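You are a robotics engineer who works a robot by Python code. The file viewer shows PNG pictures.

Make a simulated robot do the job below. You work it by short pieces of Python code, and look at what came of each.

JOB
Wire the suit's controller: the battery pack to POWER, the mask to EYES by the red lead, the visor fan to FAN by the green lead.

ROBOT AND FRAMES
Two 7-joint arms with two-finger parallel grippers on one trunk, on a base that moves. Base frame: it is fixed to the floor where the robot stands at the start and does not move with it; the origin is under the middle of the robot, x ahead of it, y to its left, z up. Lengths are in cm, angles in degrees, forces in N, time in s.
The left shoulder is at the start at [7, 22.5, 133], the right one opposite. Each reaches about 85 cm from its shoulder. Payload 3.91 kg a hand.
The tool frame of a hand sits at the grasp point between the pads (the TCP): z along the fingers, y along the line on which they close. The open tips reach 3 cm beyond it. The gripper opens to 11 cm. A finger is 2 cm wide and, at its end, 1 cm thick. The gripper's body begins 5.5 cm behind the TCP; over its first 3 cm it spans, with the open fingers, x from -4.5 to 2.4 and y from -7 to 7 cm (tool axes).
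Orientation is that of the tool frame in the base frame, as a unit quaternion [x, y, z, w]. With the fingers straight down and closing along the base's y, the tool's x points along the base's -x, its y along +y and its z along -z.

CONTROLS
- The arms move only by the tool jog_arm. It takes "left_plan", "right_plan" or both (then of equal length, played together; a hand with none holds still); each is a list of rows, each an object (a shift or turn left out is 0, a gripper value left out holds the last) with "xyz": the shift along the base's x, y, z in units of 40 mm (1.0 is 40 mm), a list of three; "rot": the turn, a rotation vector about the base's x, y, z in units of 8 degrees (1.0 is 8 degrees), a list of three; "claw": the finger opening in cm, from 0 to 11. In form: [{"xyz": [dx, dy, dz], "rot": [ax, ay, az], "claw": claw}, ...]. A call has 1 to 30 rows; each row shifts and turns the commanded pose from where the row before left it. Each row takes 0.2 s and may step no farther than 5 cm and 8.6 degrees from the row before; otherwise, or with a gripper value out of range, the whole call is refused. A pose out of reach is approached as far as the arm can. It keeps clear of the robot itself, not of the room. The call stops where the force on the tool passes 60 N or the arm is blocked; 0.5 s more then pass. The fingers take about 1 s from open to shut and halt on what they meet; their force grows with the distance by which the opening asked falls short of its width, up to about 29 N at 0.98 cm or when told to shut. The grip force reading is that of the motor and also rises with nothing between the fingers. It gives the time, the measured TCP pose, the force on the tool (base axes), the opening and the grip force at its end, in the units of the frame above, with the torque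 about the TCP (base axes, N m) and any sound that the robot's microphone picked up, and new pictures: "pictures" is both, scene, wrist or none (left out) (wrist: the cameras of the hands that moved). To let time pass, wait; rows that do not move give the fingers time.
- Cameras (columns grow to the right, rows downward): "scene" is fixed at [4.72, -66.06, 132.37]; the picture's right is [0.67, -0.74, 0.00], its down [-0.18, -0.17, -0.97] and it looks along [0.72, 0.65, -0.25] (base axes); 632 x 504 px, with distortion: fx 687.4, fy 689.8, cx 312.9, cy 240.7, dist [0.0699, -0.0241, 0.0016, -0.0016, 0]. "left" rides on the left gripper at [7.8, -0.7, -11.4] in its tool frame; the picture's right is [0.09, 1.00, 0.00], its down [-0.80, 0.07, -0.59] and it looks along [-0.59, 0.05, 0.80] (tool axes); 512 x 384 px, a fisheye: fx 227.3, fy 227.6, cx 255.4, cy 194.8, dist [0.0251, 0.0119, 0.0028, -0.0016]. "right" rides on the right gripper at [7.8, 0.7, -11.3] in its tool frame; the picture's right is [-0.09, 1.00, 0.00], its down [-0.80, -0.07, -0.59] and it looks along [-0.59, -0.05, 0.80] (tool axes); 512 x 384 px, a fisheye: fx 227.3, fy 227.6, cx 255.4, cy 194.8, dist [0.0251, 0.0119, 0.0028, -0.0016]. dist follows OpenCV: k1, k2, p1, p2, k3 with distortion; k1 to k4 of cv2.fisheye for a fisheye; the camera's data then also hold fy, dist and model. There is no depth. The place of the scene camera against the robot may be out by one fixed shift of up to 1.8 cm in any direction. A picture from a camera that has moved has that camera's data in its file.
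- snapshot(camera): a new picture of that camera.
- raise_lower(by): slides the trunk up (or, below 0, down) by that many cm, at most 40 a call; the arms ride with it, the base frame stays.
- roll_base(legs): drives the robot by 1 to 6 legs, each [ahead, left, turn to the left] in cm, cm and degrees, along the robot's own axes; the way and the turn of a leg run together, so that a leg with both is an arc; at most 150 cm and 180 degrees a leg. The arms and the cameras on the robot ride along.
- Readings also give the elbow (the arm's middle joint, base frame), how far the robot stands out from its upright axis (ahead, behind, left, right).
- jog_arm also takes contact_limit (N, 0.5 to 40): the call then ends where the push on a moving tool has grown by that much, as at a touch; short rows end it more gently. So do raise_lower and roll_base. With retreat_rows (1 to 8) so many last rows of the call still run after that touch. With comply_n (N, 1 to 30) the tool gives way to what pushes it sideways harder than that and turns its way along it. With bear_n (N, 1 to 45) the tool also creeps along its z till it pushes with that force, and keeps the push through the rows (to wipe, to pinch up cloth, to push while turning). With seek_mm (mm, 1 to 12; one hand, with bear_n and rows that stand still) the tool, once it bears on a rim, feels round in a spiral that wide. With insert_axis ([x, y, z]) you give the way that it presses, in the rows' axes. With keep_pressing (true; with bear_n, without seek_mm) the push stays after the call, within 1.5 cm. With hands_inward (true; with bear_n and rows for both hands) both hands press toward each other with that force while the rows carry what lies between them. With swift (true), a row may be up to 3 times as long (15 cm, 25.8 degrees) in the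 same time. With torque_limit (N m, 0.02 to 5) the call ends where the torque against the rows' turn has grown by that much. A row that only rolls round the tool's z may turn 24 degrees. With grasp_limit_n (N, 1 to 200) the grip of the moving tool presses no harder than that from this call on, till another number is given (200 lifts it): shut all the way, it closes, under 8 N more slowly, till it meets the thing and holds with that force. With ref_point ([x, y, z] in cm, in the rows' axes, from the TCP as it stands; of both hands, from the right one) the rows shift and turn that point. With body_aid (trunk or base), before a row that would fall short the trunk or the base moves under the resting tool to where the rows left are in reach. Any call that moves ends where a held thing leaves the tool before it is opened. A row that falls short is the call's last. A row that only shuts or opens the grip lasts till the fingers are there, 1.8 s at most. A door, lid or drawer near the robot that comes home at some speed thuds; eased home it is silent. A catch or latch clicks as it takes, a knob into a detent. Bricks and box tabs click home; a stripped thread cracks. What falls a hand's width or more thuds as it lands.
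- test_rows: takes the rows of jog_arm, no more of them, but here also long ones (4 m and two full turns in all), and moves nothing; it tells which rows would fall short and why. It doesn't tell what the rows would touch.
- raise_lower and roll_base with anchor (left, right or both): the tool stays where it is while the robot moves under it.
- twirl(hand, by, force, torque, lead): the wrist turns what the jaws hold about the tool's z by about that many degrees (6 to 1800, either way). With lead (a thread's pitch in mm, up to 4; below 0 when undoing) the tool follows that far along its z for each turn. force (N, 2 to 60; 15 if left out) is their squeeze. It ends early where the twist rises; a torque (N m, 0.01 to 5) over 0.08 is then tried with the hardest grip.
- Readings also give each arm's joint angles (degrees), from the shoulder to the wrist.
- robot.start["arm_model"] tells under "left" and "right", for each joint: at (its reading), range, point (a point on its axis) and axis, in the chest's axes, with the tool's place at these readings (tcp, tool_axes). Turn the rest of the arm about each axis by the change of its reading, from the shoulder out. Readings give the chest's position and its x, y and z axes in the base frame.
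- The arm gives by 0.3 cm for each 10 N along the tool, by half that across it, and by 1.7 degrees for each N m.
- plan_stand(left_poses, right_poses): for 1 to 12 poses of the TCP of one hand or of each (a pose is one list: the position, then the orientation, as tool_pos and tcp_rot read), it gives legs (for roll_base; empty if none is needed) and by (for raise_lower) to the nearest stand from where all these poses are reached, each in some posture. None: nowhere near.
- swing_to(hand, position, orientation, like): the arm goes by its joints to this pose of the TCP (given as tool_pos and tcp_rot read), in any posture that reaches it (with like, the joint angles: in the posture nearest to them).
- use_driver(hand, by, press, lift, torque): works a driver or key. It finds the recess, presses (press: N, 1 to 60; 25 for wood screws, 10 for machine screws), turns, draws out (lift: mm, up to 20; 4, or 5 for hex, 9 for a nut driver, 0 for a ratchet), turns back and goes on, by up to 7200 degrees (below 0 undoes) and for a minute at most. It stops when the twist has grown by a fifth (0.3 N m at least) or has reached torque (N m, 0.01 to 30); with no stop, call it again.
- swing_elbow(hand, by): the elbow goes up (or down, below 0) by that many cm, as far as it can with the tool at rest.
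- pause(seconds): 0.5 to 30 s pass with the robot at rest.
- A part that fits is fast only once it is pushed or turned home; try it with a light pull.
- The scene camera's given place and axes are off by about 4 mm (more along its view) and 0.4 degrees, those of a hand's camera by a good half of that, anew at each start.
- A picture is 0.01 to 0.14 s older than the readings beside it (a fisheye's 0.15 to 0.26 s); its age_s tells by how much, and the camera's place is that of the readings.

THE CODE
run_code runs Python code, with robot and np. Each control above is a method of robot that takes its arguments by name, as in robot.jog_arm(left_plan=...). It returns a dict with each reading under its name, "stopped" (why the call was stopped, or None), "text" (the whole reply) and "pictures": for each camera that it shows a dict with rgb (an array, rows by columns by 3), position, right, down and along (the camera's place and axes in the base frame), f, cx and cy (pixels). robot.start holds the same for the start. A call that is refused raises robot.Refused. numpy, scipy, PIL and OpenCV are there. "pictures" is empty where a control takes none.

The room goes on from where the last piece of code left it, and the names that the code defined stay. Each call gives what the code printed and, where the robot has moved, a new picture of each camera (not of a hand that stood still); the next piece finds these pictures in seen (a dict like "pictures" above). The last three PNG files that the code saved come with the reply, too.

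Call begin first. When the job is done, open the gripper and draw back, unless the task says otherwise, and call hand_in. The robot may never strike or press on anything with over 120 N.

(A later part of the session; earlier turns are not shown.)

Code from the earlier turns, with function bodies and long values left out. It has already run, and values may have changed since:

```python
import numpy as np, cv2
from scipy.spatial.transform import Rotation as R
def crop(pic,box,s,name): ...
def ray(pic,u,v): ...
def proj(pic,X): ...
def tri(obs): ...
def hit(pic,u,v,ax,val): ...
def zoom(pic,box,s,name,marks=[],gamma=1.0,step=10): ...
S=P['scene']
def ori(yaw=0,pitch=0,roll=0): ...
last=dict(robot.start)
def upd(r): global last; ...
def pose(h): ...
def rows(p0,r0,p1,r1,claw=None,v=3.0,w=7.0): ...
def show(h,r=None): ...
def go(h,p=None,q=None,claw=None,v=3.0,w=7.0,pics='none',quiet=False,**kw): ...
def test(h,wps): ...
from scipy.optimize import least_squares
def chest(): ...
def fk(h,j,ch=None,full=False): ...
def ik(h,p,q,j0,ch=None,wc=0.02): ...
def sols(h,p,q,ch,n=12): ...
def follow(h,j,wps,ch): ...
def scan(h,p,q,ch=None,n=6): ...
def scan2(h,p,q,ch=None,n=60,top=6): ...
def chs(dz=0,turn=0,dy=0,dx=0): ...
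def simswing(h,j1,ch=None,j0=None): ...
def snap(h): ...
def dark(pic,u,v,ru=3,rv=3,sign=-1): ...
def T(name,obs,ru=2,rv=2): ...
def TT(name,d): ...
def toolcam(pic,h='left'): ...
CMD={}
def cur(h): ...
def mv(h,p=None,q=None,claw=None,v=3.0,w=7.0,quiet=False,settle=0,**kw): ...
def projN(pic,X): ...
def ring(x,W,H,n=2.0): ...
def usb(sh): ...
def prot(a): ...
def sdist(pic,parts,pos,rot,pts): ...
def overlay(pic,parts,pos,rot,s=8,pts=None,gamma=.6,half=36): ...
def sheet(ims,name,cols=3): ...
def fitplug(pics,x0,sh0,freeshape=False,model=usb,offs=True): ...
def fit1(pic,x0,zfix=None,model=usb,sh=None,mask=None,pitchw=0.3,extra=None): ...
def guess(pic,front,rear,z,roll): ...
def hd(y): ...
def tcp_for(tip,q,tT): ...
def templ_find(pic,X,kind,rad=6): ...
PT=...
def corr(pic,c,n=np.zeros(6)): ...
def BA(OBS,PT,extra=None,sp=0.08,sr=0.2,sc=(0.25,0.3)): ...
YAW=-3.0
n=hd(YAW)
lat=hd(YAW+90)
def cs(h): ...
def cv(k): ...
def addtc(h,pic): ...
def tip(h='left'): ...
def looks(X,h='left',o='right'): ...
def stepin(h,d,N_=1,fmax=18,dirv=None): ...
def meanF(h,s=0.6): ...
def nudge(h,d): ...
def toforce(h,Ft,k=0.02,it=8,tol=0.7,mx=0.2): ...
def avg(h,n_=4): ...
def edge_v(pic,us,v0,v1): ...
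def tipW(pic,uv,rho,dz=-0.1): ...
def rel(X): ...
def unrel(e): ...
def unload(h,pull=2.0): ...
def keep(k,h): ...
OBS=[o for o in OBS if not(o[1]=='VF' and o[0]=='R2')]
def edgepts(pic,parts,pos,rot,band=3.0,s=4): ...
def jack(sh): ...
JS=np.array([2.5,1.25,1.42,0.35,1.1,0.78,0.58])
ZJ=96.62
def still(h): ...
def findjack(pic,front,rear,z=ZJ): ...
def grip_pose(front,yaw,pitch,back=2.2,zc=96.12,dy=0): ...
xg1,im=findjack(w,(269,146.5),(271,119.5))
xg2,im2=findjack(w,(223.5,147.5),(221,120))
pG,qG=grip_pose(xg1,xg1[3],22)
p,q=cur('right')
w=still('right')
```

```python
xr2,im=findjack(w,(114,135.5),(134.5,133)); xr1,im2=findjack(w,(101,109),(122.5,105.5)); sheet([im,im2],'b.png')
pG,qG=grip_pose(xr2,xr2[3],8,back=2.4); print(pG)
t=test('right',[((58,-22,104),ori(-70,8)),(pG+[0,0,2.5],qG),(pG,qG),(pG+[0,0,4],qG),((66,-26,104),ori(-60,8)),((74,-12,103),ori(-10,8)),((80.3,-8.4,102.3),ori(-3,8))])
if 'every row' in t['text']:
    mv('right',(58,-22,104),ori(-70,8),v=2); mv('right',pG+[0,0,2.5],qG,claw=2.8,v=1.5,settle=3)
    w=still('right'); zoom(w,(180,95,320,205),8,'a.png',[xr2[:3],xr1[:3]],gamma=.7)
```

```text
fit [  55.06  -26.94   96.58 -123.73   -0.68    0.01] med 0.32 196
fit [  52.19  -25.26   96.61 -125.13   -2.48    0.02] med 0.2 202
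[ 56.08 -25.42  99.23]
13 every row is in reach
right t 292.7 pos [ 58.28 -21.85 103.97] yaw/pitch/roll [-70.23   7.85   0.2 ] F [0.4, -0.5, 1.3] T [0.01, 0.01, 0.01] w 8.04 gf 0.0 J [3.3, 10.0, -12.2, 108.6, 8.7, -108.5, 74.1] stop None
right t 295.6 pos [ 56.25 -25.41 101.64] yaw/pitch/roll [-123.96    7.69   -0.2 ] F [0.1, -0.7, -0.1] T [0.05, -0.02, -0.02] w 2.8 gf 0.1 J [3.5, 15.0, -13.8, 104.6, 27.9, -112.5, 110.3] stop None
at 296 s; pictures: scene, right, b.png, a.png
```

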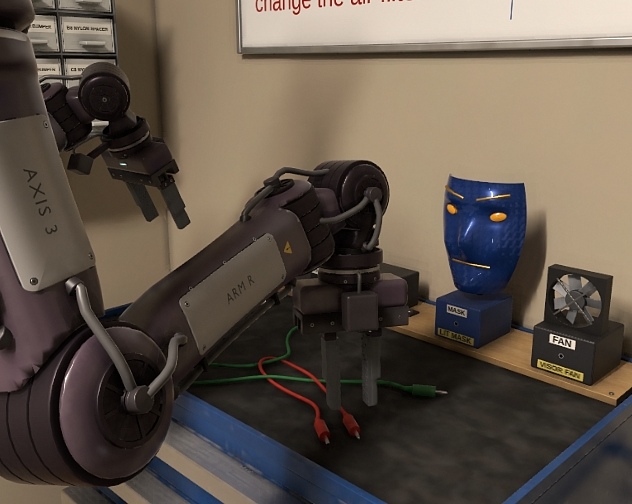

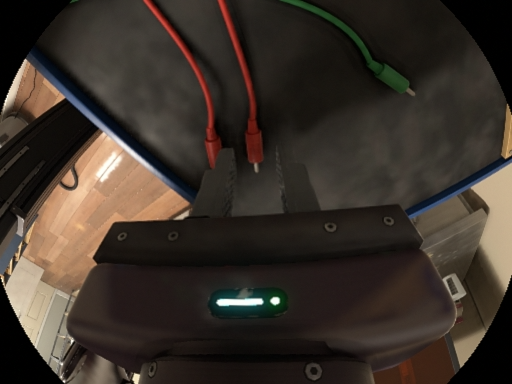

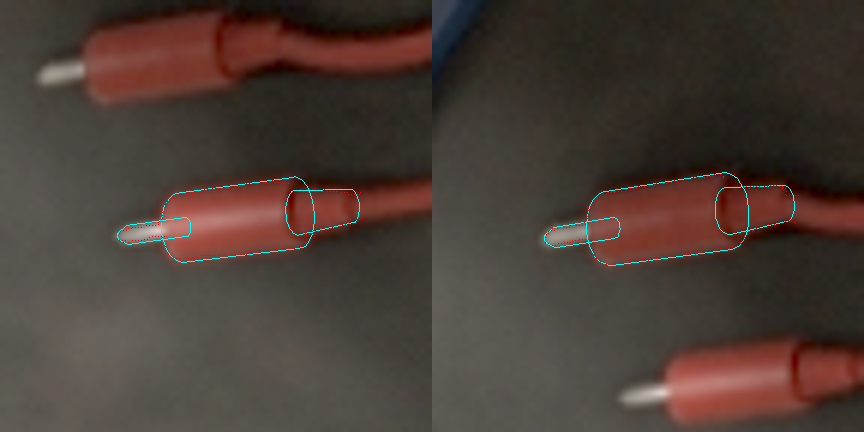

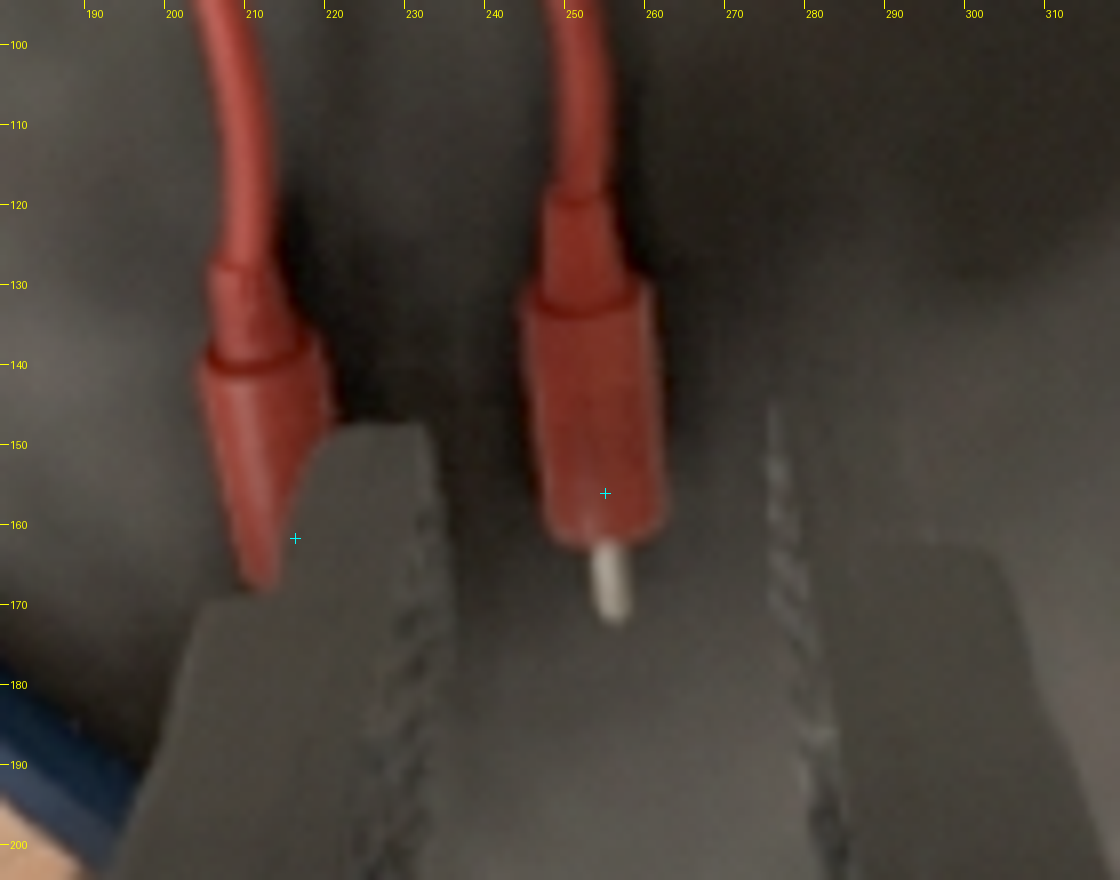

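```python
xr2,im=findjack(w,(255,158),(253,131))
pG,qG=grip_pose(xr2,xr2[3],8,back=2.4); print(pG)
mv('right',pG+[0,0,2.0],qG,claw=2.3,settle=2)
r=mv('right',pG,qG,v=0.25,contact_limit=2.5,settle=2)
w=still('right'); zoom(w,(200,115,310,205),8,'a.png',gamma=.7)
if not r['stopped']:
    mv('right',claw=0,settle=3,grasp_limit_n=7); mv('right',claw=0,settle=3,grasp_limit_n=200)
    w1=still('right'); G0=pose('right')
    p,q=cur('right'); mv('right',p+[0.7,0,2.5],q,v=1)
    mv('right',(62,-27,104),ori(-85,8),v=1,w=4)
    mv('right',(69,-23,104),ori(-45,8),v=1,w=4)
    w=still('right'); zoom(w,(200,115,310,205),8,'b.png',gamma=.7)
```

```text
fit [  54.99  -27.02   96.74 -124.72   -0.03   -0.02] med 0.15 266
[ 56.04 -25.52  99.23]
right t 297.1 pos [ 56.12 -25.4  101.28] yaw/pitch/roll [-124.81    7.65    0.02] F [-0.1, 0.1, -1.1] T [0.03, 0.01, 0.04] w 2.32 gf 0.0 J [3.2, 15.0, -13.9, 104.1, 28.3, -111.8, 110.8] stop None
right t 299.3 pos [ 56.35 -25.42  99.22] yaw/pitch/roll [-124.81    7.65    0.02] F [-0.7, 0.0, -0.1] T [0.0, 0.03, -0.01] w 2.32 gf 0.1 J [2.7, 13.7, -13.6, 101.3, 28.6, -108.6, 110.0] stop None
right t 301.8 pos [ 56.36 -25.41  99.24] yaw/pitch/roll [-124.99    7.84   -0.33] F [-1.0, 1.2, -0.1] T [0.0, -0.03, 0.0] w 1.12 gf 11.2 J [2.9, 13.7, -13.6, 101.1, 28.5, -108.8, 109.9] stop None
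right t 302.7 pos [ 56.32 -25.43  99.27] yaw/pitch/roll [-124.98    7.85   -0.08] F [0.4, -0.2, -0.5] T [-0.02, -0.02, 0.0] w 1.06 gf 29.0 J [2.8, 13.9, -13.8, 101.4, 28.6, -108.8, 110.1] stop None
right t 304.2 pos [ 56.99 -25.34 101.63] yaw/pitch/roll [-124.98    7.85   -0.08] F [-0.8, 0.0, 0.1] T [-0.03, 0.01, 0.03] w 1.06 gf 28.5 J [5.0, 15.0, -14.2, 103.0, 28.1, -112.6, 110.8] stop None
right t 306.6 pos [ 62.25 -26.86 104.09] yaw/pitch/roll [-84.89   7.71  -0.1 ] F [0.3, -0.1, -0.4] T [0.01, 0.01, 0.0] w 1.06 gf 29.0 J [10.9, 10.8, -7.3, 98.7, 12.8, -108.7, 78.2] stop None
right t 309.2 pos [ 69.13 -22.98 103.98] yaw/pitch/roll [-45.17   7.76  -0.13] F [0.4, -0.2, -0.5] T [0.01, -0.03, -0.03] w 1.06 gf 29.2 J [20.6, 4.0, -5.1, 86.3, -2.4, -101.2, 51.3] stop None
at 310 s; pictures: scene, right, a.png, b.png
```

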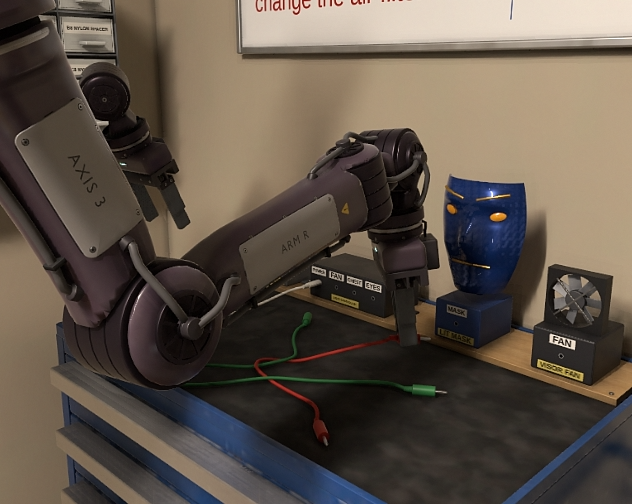

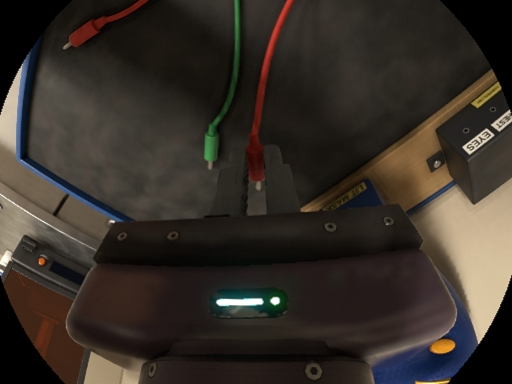

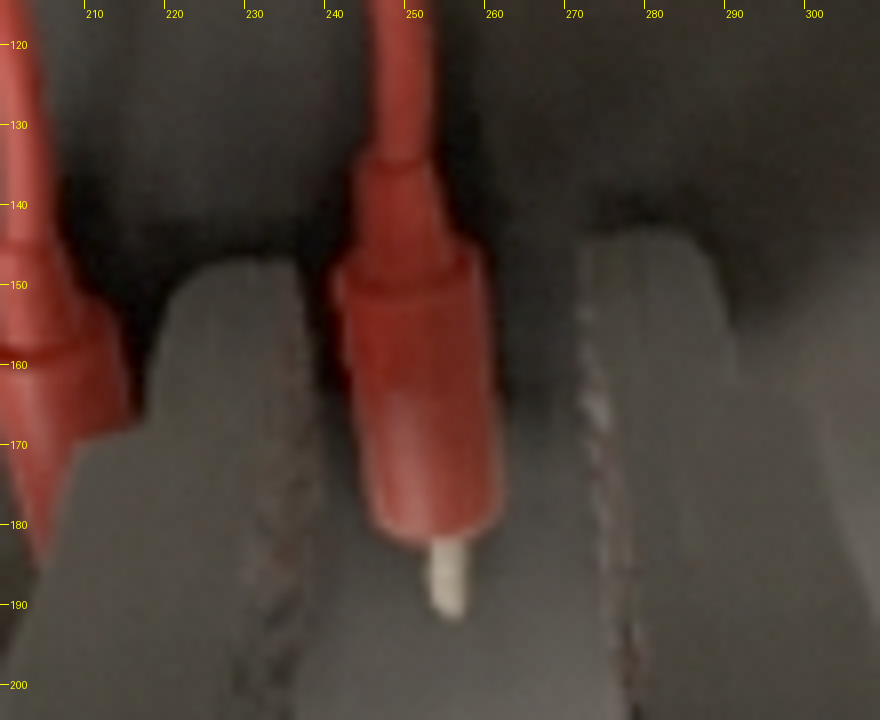

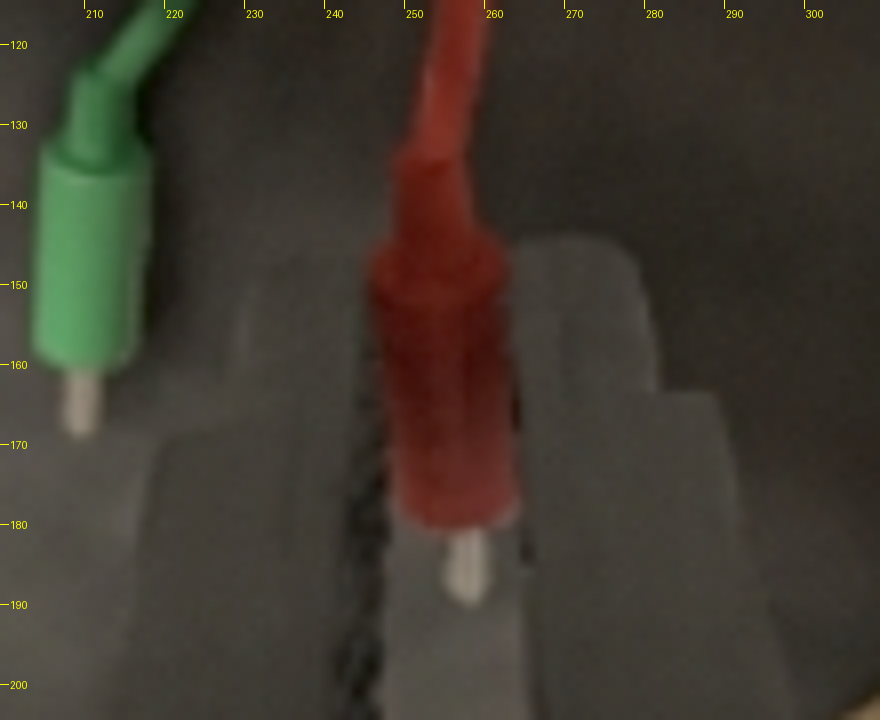

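```python
def savg(n_=6):
    ps=[snap('scene') for _ in range(n_)]; o=dict(ps[-1]); o['rgb']=np.mean([np.asarray(p['rgb'],float) for p in ps],0); return o
sc=savg(); zoom(sc,(385,320,440,355),20,'a.png',gamma=.7,step=5)
zoom(w1,(200,115,310,205),8,'b.png',gamma=.7)
# scene camera correction from the sockets
sp={'OUT':(272.5,267.6),'POW':(318.4,281.4),'FAN':(336,286.8),'CH':(353.8,292.2),'EYE':(372.8,297.9),'MASK':(455.5,323.2),'VF':(560.7,355.4)}
OBS.append(('R3','VF',257.43,179.02)); PT['VF']=hit(cv('R3'),257.43,179.02,2,99.7); print(PT['VF'])
def cS(c):
    B=np.array([S['right'],S['down'],S['along']]).T@R.from_rotvec(np.radians(c[3:])).as_matrix()
    return {**S,'position':S['position']+c[:3],'right':B[:,0],'down':B[:,1],'along':B[:,2]}
s=least_squares(lambda c:np.r_[np.concatenate([(proj(cS(c),PT[k])-v)/0.5 for k,v in sp.items() if k!='VF']),c/[1,1,1,.4,.4,.4]],np.zeros(6)); CS=s.x; print(CS,s.fun[:12]*.5)
SC=cS(CS); print(hit(SC,*sp['VF'],2,99.68))
```

```text
[ 80.79 -37.27  99.7 ]
[-0.13 -0.39  0.56  0.06 -0.09 -0.11] [-0.2  -0.12  0.14  0.11  0.16  0.07  0.06  0.09 -0.3  -0.06  0.12 -0.09]
[ 80.72 -37.31  99.68]
at 310 s; pictures: a.png, b.png
```

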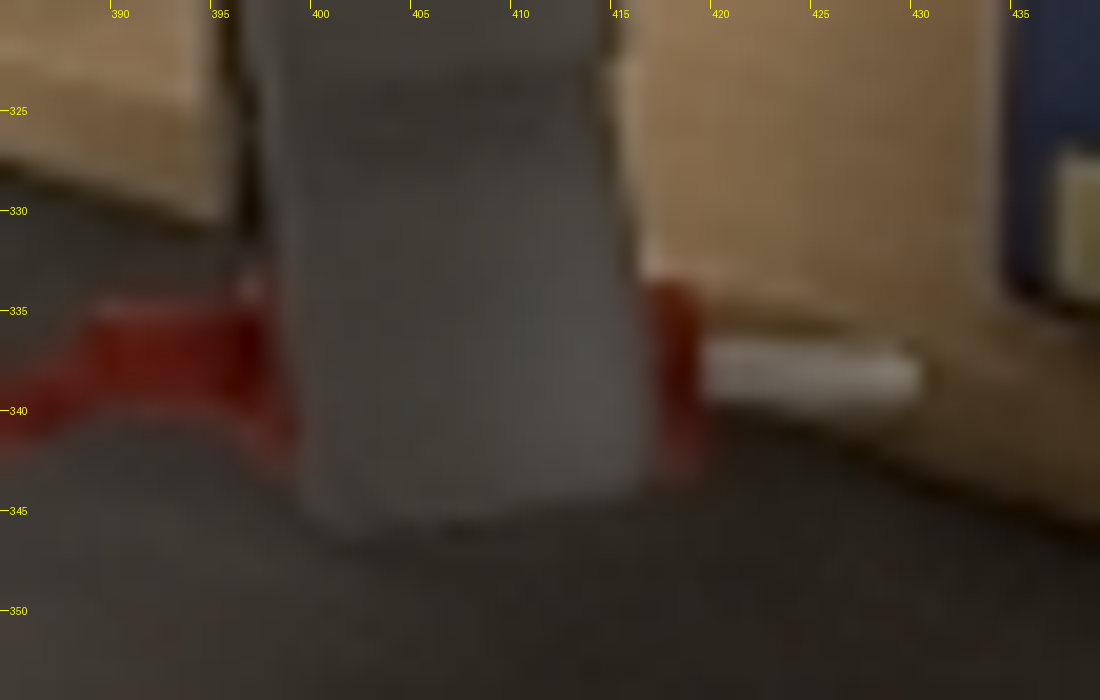

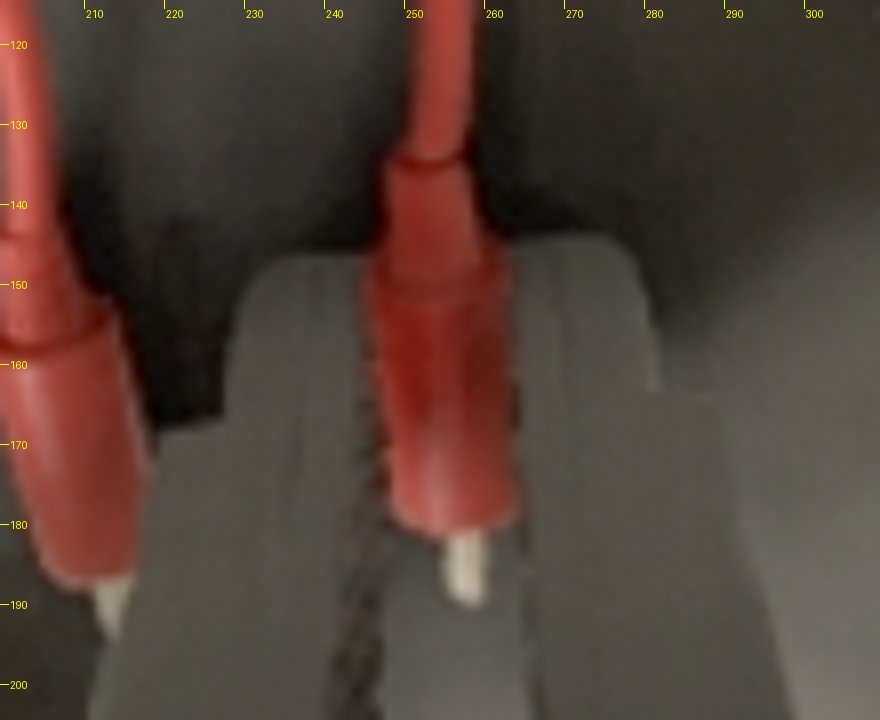

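```python
def inhand(h,tip_px,boot_px):
    p,q=pose(h); nrm=q.apply([0,1,0]); out=[]
    for uv in (tip_px,boot_px):
        o,d=ray(SC,*uv); X=o+d*((p-o)@nrm)/(d@nrm); out.append(q.inv().apply(X-p))
    d=out[0]-out[1]; need=np.degrees(np.arctan2(d[2],-d[0])); print('tip',out[0],'boot',out[1],'len',np.linalg.norm(d),'hand pitch for level',need); return out[0],need
tT,need=inhand('right',(430.5,338.3),(389,337.3))
tr=toolcam(w,'right'); print(tr['position'],hit(tr,258.2,188.3,2,tT[2]))
tipT=hit(tr,258.2,188.3,2,2.85); RHO=np.linalg.norm(tipT-tr['position']); print(tipT,RHO)
qI=ori(YAW,need)
mv('right',(74,-13,103.2),ori(-12,need),v=1,w=4)
mv('right',tcp_for(PT['EYE']-1.2*n,qI,tipT),qI,v=1,w=3,settle=2)
upd(robot.pause(seconds=.5)); w=avg('right'); zoom(w,(225,165,290,220),14,'a.png',[PT['EYE']],gamma=.55,step=5)
```

```text
tip [-2.84  0.    3.13] boot [2.09 0.   2.26] len 5.008012353685699 hand pitch for level 10.10860742251396
[  7.33   0.75 -11.3 ] [-2.77  0.09  3.13]
[-2.58  0.1   2.85] 17.280365074248735
right t 312.6 pos [ 74.36 -12.86 103.28] yaw/pitch/roll [-12.22   9.93  -0.09] F [-0.2, 0.8, -0.3] T [0.02, -0.02, 0.0] w 1.06 gf 29.2 J [29.8, -2.3, -11.0, 71.9, -13.1, -92.4, 36.5] stop None
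right t 315.2 pos [ 78.13  -8.13 102.11] yaw/pitch/roll [-3.35 10.33 -0.16] F [0.7, 0.1, -1.0] T [0.02, 0.02, 0.01] w 1.06 gf 29.3 J [39.6, -5.8, -14.3, 54.9, -13.9, -84.4, 32.6] stop None
at 316 s; pictures: scene, right, a.png
```

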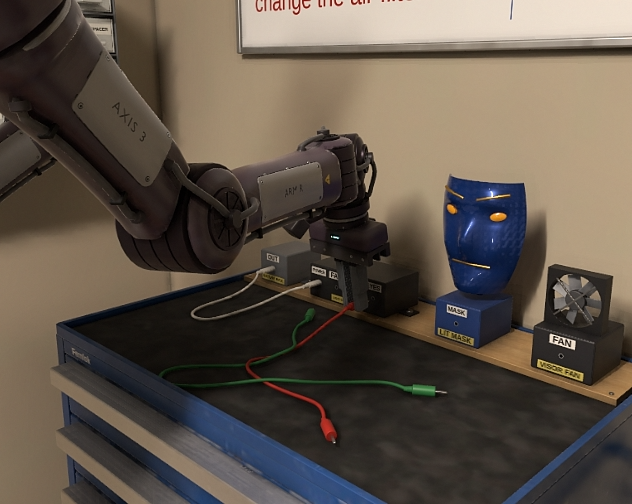

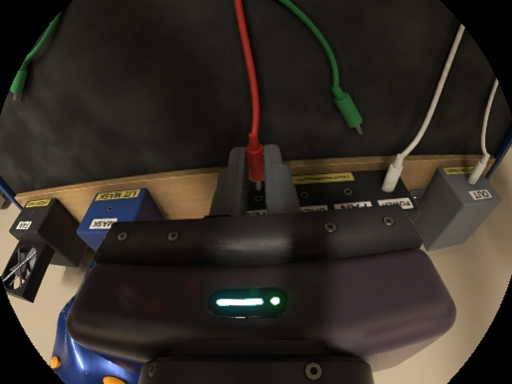

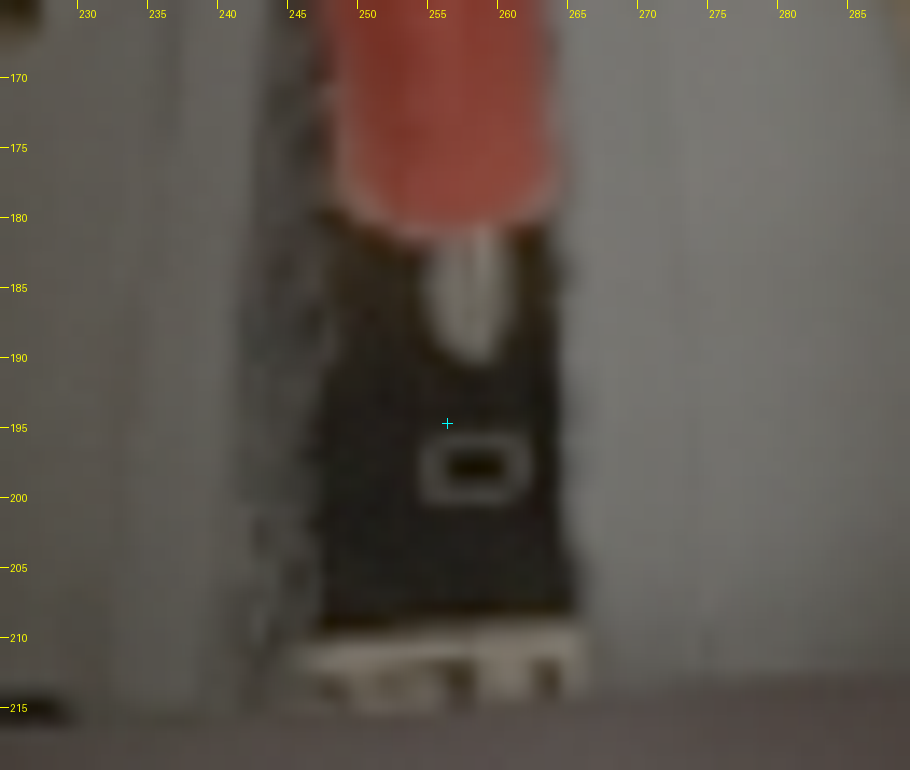

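```python
tr=toolcam(w,'right'); tipT=hit(tr,258.3,189,2,3.07); RHO=np.linalg.norm(tipT-tr['position']); print(tipT,RHO)
def onface(pic,uv,X):
    o,d=ray(pic,*uv); return o+d*((X-o)@n)/(d@n)
TIPPX=(258.3,189)
def err(w,X,uv=None):
    if uv is None:
        f=templ_find(w,X,'round',5); print('found',np.round(f,2)); uv=f[:2]
    sk=onface(w,uv,X); e=rel(sk-tipW(w,TIPPX,RHO,0)); print('socket',sk,'err',e); return e
e=err(w,PT['EYE'],(258.3,197.9))
p,q=cur('right'); mv('right',p+unrel(e-[0.55,0,0]),q,v=0.3,settle=3)
w=avg('right'); zoom(w,(225,165,290,220),14,'a.png',[PT['EYE']],gamma=.55,step=5)
```

```text
[-2.98  0.12  3.07] 17.753566452621346
socket [ 82.17  -8.32 100.03] err [ 0.57 -0.06  0.42]
right t 316.8 pos [ 78.17  -8.35 102.49] yaw/pitch/roll [-3.35 10.33 -0.16] F [0.0, 0.7, 0.0] T [-0.01, 0.02, -0.01] w 1.06 gf 28.4 J [39.8, -5.7, -14.0, 55.1, -14.1, -84.9, 32.4] stop None
at 317 s; pictures: scene, right, a.png
```

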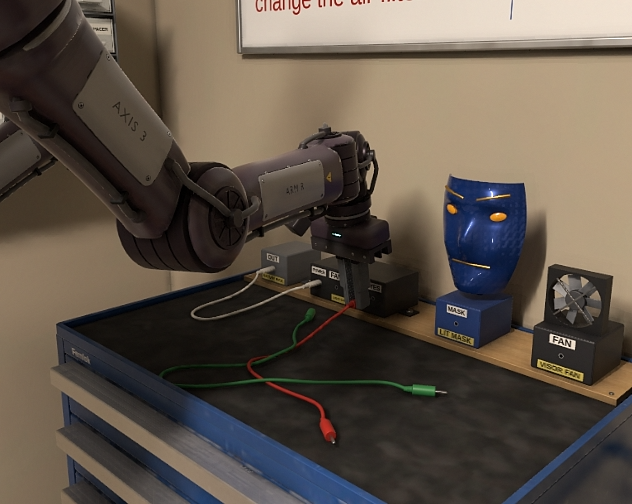

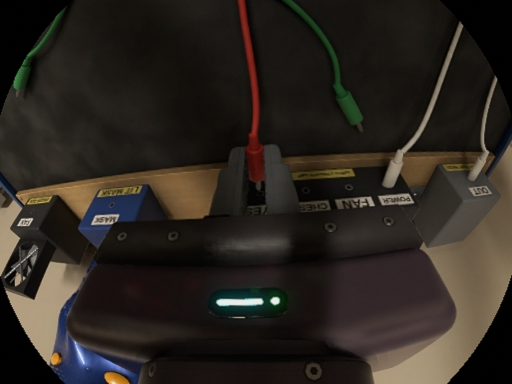

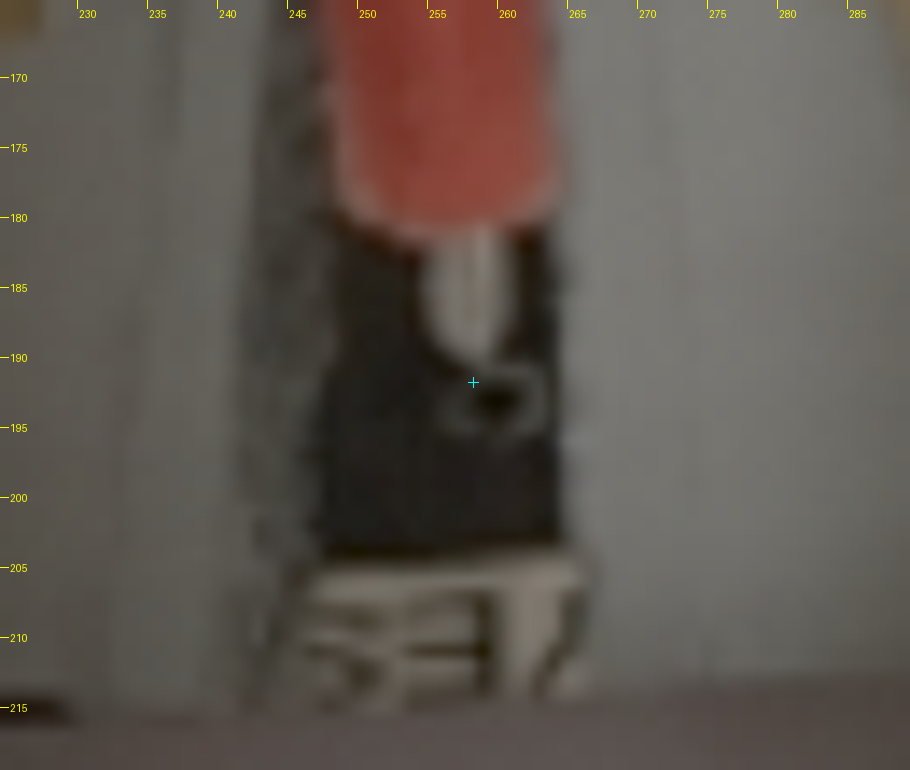

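```python
tipT=np.array([-2.78,0.05,3.07])
p,q=cur('right'); mv('right',p+0.08*lat+[0,0,-0.08],q,settle=1); t0=tip('right'); print(t0)
p,q=cur('right'); r=mv('right',p+1.3*n,q,v=0.06,contact_limit=2.5); print(tip('right'),rel(tip('right')-PT['EYE']))
w=avg('right'); zoom(w,(225,165,290,220),14,'a.png',gamma=.55,step=5)
```

```text
right t 317.3 pos [ 78.17  -8.34 102.48] yaw/pitch/roll [-3.35 10.33 -0.16] F [-0.2, 0.1, -0.3] T [0.04, -0.01, 0.01] w 1.06 gf 29.1 J [39.8, -5.8, -14.0, 55.0, -14.1, -84.8, 32.4] stop None
[81.45 -8.49 99.96]
right t 321.3 pos [ 79.11  -8.27 102.3 ] yaw/pitch/roll [-3.34 10.1  -0.05] F [-1.1, 0.8, -1.3] T [-0.04, 0.04, -0.01] w 1.06 gf 29.6 J [42.1, -6.1, -14.0, 51.2, -13.6, -83.4, 32.0] stop stopped in row 17 (right hand): the force on the tool changed by as much as was asked; the commanded pose now lies on the row's line, as far along as the tool got
   >> stopped in row 17 (right hand): the force on the tool changed by as much as was asked; the commanded pose now lies on the row's line, as far along as the tool got
[82.38 -8.41 99.77] [0.22 0.06 0.08]
at 322 s; pictures: scene, right, a.png
```

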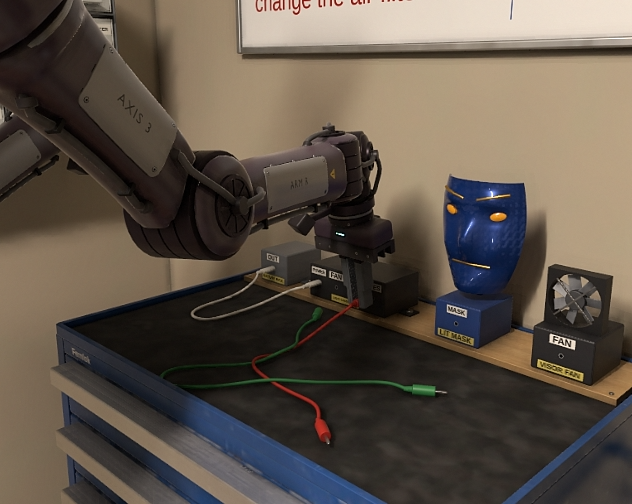

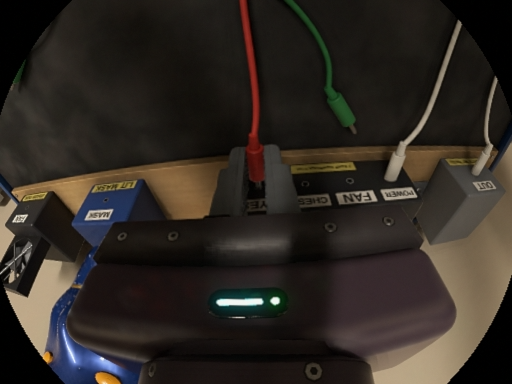

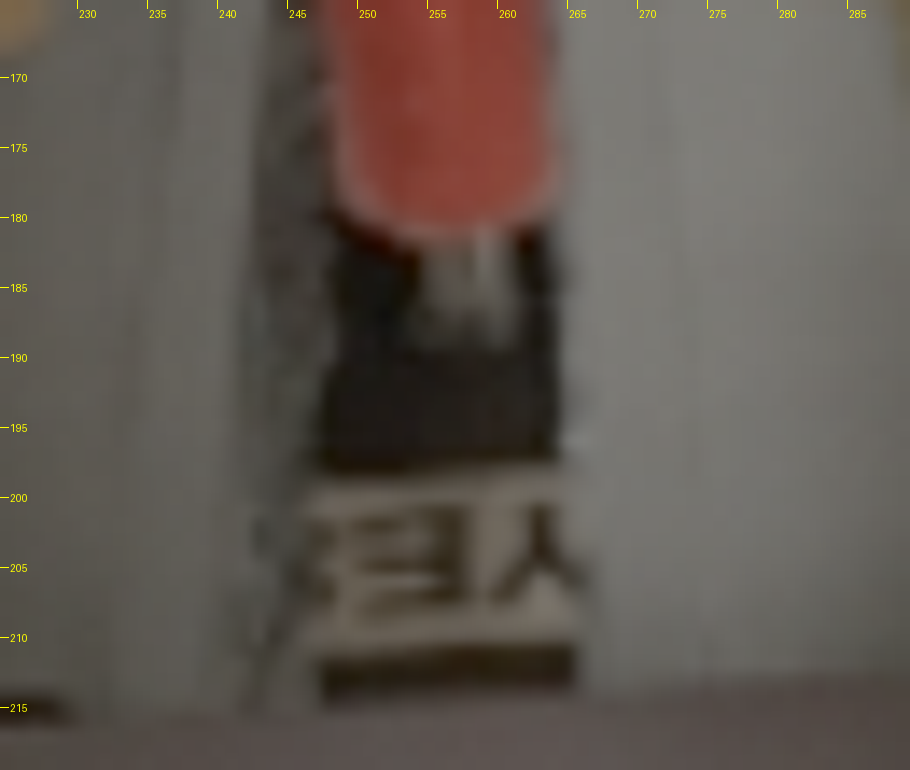

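```python
def pushin(h,X,N_=22,d=0.12,fmax=18):
    F=np.zeros(3)
    for i in range(N_):
        fl=F-(F@n)*n; c=np.clip(0.012*fl,-0.04,0.04)*(np.abs(fl)>1.2)
        r=nudge(h,d*n+c); F=np.array(last[h+'_force'])
        print(rel(tip(h)-X),'F',F,'w',last[h+'_grip_width'],r['stopped'] or '',[l for l in r['text'].split('\n') if 'sound' in l.lower() or 'click' in l.lower()] or '')
        if -F@n>fmax or r['stopped']: break
    CMD[h]=None
pushin('right',PT['EYE'])
w=avg('right'); zoom(w,(220,135,295,215),12,'a.png',gamma=.55,step=5)
```

```text
[ 0.36  0.17 -0.  ] F [-1.4  0.8 -2.5] w 1.06  
[ 0.4   0.17 -0.  ] F [-1.7  0.  -3.6] w 1.06  
[ 0.47  0.08 -0.06] F [-2.3  1.1 -2.9] w 1.06  
[0.57 0.05 0.08] F [-4.1  1.3 -1.4] w 1.06  
[ 0.81  0.09 -0.02] F [-1.9  0.  -1.5] w 1.06  
[ 0.85  0.08 -0.02] F [-3.   0.5 -1.1] w 1.06  
[1.02 0.07 0.05] F [-4.8  0.7 -0.8] w 1.06  
[0.97 0.11 0.02] F [-6.4 -0.1  0.3] w 1.06  
[1.01 0.11 0.01] F [-8.   0.2  0.9] w 1.06  
[1.1  0.14 0.03] F [-9.   0.7  1.5] w 1.06  
[1.1  0.14 0.03] F [-9.   0.4  1.9] w 1.06  
[ 1.33  0.16 -0.05] F [-6.8  1.8  0.7] w 1.06  
[ 1.54  0.12 -0.03] F [-7.7  1.6 -0.7] w 1.06  
[ 1.54  0.12 -0.03] F [-9.9  1.3 -0.7] w 1.06  
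[ 1.54  0.12 -0.04] F [-13.1   1.9   0.4] w 1.06  
[ 1.55  0.12 -0.04] F [-18.2   2.8   2.6] w 1.06
at 337 s; pictures: scene, right, a.png
```

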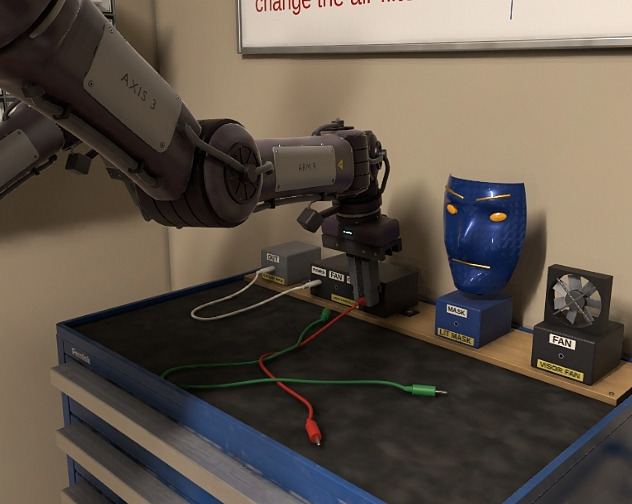

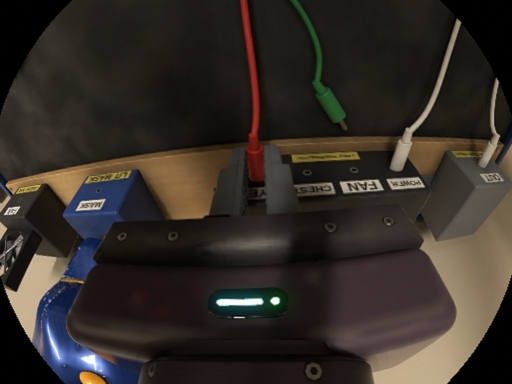

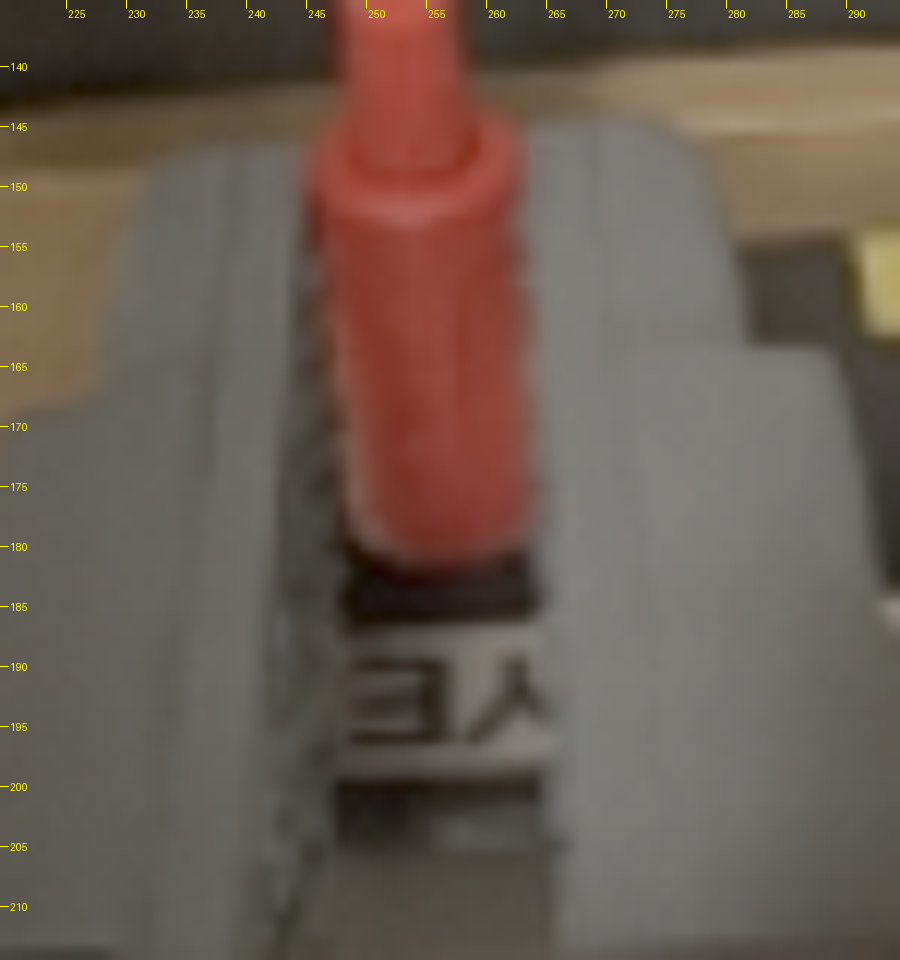

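```python
unload('right')
mv('right',claw=2.6,settle=4)
p,q=cur('right'); mv('right',p+[-1.0,0,4],q,v=1)
w=still('right'); zoom(w,(200,100,420,200),6,'a.png',gamma=.6)
mv('right',(62,-18,106),ori(-30,10),v=2,claw=8,settle=2)
w=still('right'); zoom(w,(0,0,512,230),3,'b.png',gamma=.7,step=20)
```

```text
tip [83.71 -8.43 99.64] F [-17.7   1.4   1.9]
   tip [83.7  -8.42 99.63] F [-14.    0.9   0.7]
   tip [83.7  -8.43 99.65] F [-7.7 -0.2 -0.7]
   tip [83.71 -8.42 99.66] F [-4.2 -0.1 -1.2]
   tip [83.71 -8.42 99.65] F [ 2.5 -0.5 -2.2]
   tip [83.71 -8.42 99.65] F [ 1.5 -0.4 -2.4]
right t 346.1 pos [ 80.44  -8.25 102.25] yaw/pitch/roll [-3.25  9.99 -0.29] F [-0.2, -0.6, -0.6] T [0.02, 0.04, -0.03] w 2.56 gf 0.0 J [45.8, -6.6, -13.7, 45.2, -12.9, -81.2, 31.0] stop None
right t 347.5 pos [ 79.37  -8.25 106.34] yaw/pitch/roll [-3.24  9.99 -0.18] F [0.5, 0.3, 0.1] T [0.02, -0.01, 0.03] w 2.56 gf 0.1 J [43.3, -6.8, -12.0, 55.3, -14.3, -89.2, 31.3] stop None
right t 350.7 pos [ 61.84 -17.74 106.16] yaw/pitch/roll [-29.64   9.9    0.25] F [0.1, 0.5, -0.1] T [-0.02, -0.04, 0.03] w 7.97 gf 0.0 J [7.6, 3.2, -10.1, 106.5, -6.0, -105.5, 45.4] stop None
at 351 s; pictures: scene, right, a.png, b.png
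```

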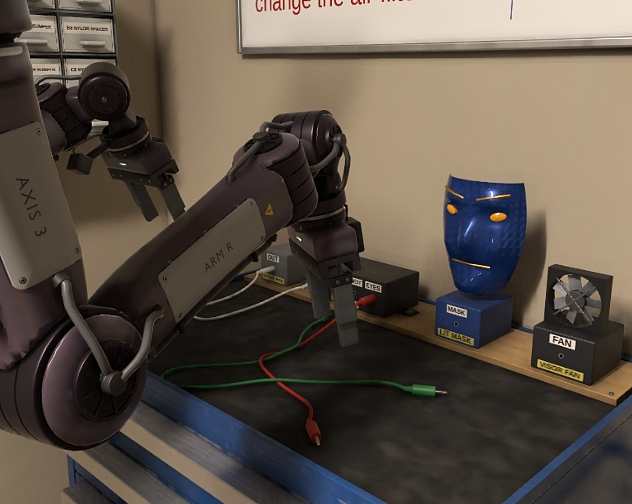

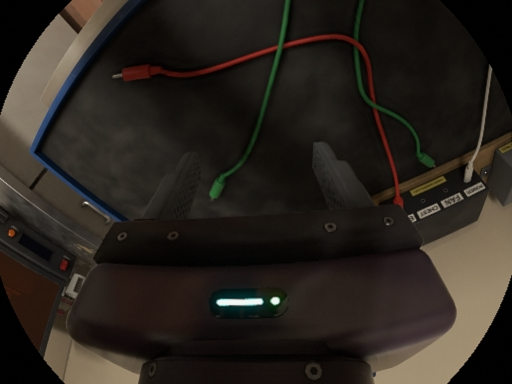

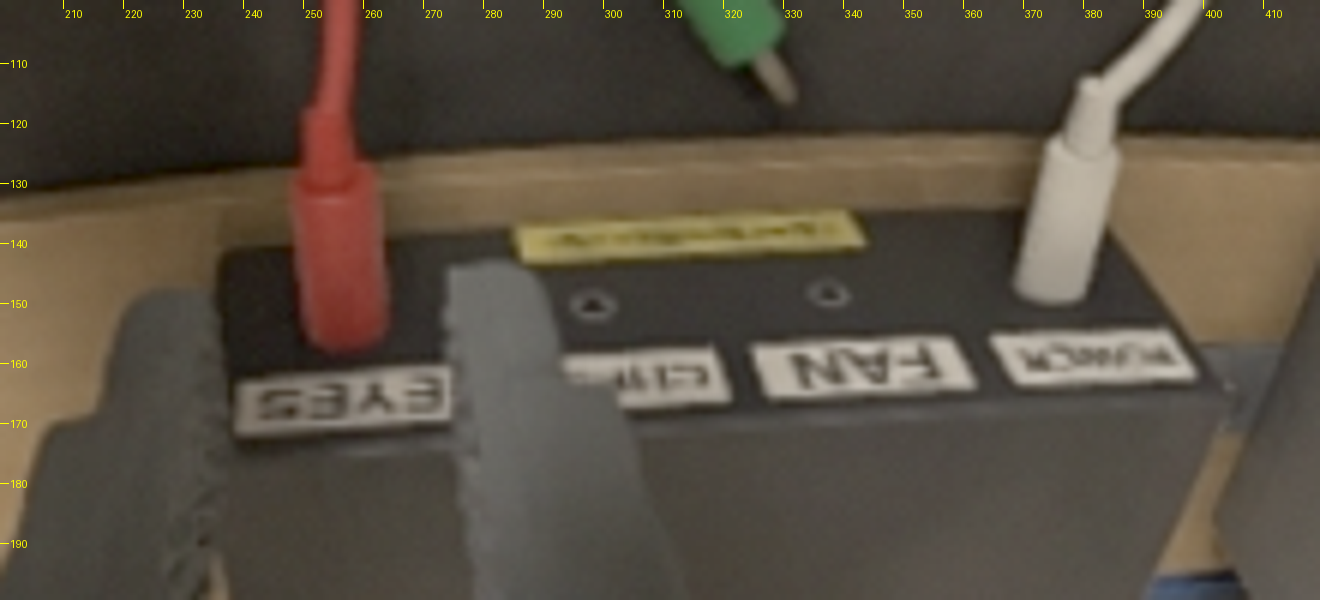

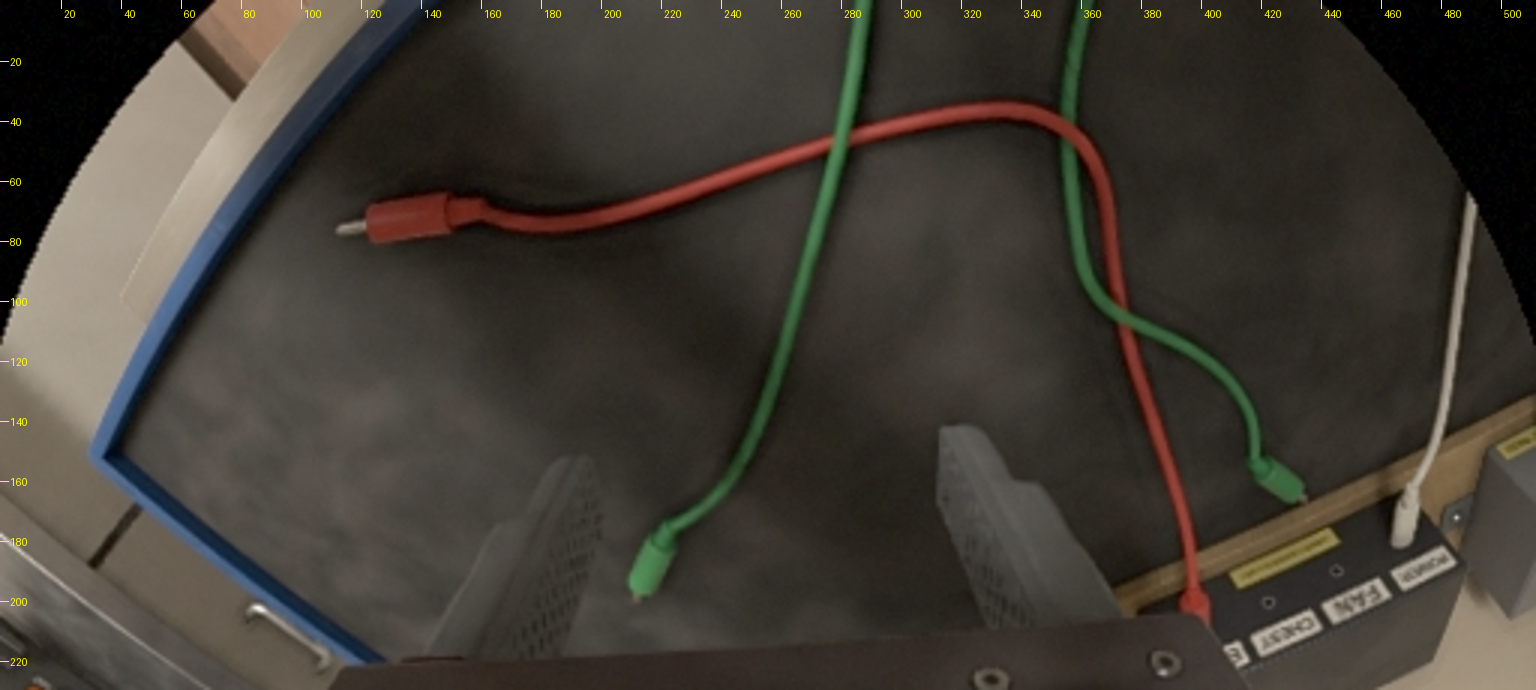

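```python
xr1,im=findjack(w,(123,74.5),(149,70))
pG,qG=grip_pose(xr1,xr1[3],4,back=2.3); print(pG)
t=test('right',[((56,-22,104),ori(-70,4)),(pG+[0,0,2.3],qG),(pG,qG),(pG+[1,0,2.5],qG),((61,-27,104),ori(-85,4)),((69,-23,104),ori(-45,4)),((72,-19,99.3),ori(-15,4))])
if 'every row' in t['text']:
    mv('right',(56,-22,104),ori(-70,4),v=2); mv('right',pG+[0,0,2.3],qG,claw=3,v=1.5,settle=3)
    w=still('right'); zoom(w,(180,95,320,205),8,'a.png',[xr1[:3]],gamma=.7)
```

```text
fit [  51.44  -24.76   96.61 -125.76   -1.36   -0.07] med 0.19 242
[ 52.32 -23.53  99.18]
13 every row is in reach
right t 352.9 pos [ 55.62 -22.2  104.14] yaw/pitch/roll [-69.94   3.77   0.4 ] F [-0.1, 0.2, -0.1] T [0.03, 0.02, 0.02] w 7.97 gf 0.1 J [-1.3, 6.1, -6.6, 113.1, 6.4, -109.9, 71.0] stop None
right t 355.1 pos [ 52.07 -23.53 101.57] yaw/pitch/roll [-125.68    4.      0.27] F [0.3, 0.2, 0.2] T [-0.01, 0.03, -0.02] w 3.02 gf 0.0 J [-5.8, 13.3, -12.1, 114.2, 26.3, -110.2, 114.2] stop None
at 356 s; pictures: scene, right, a.png
```

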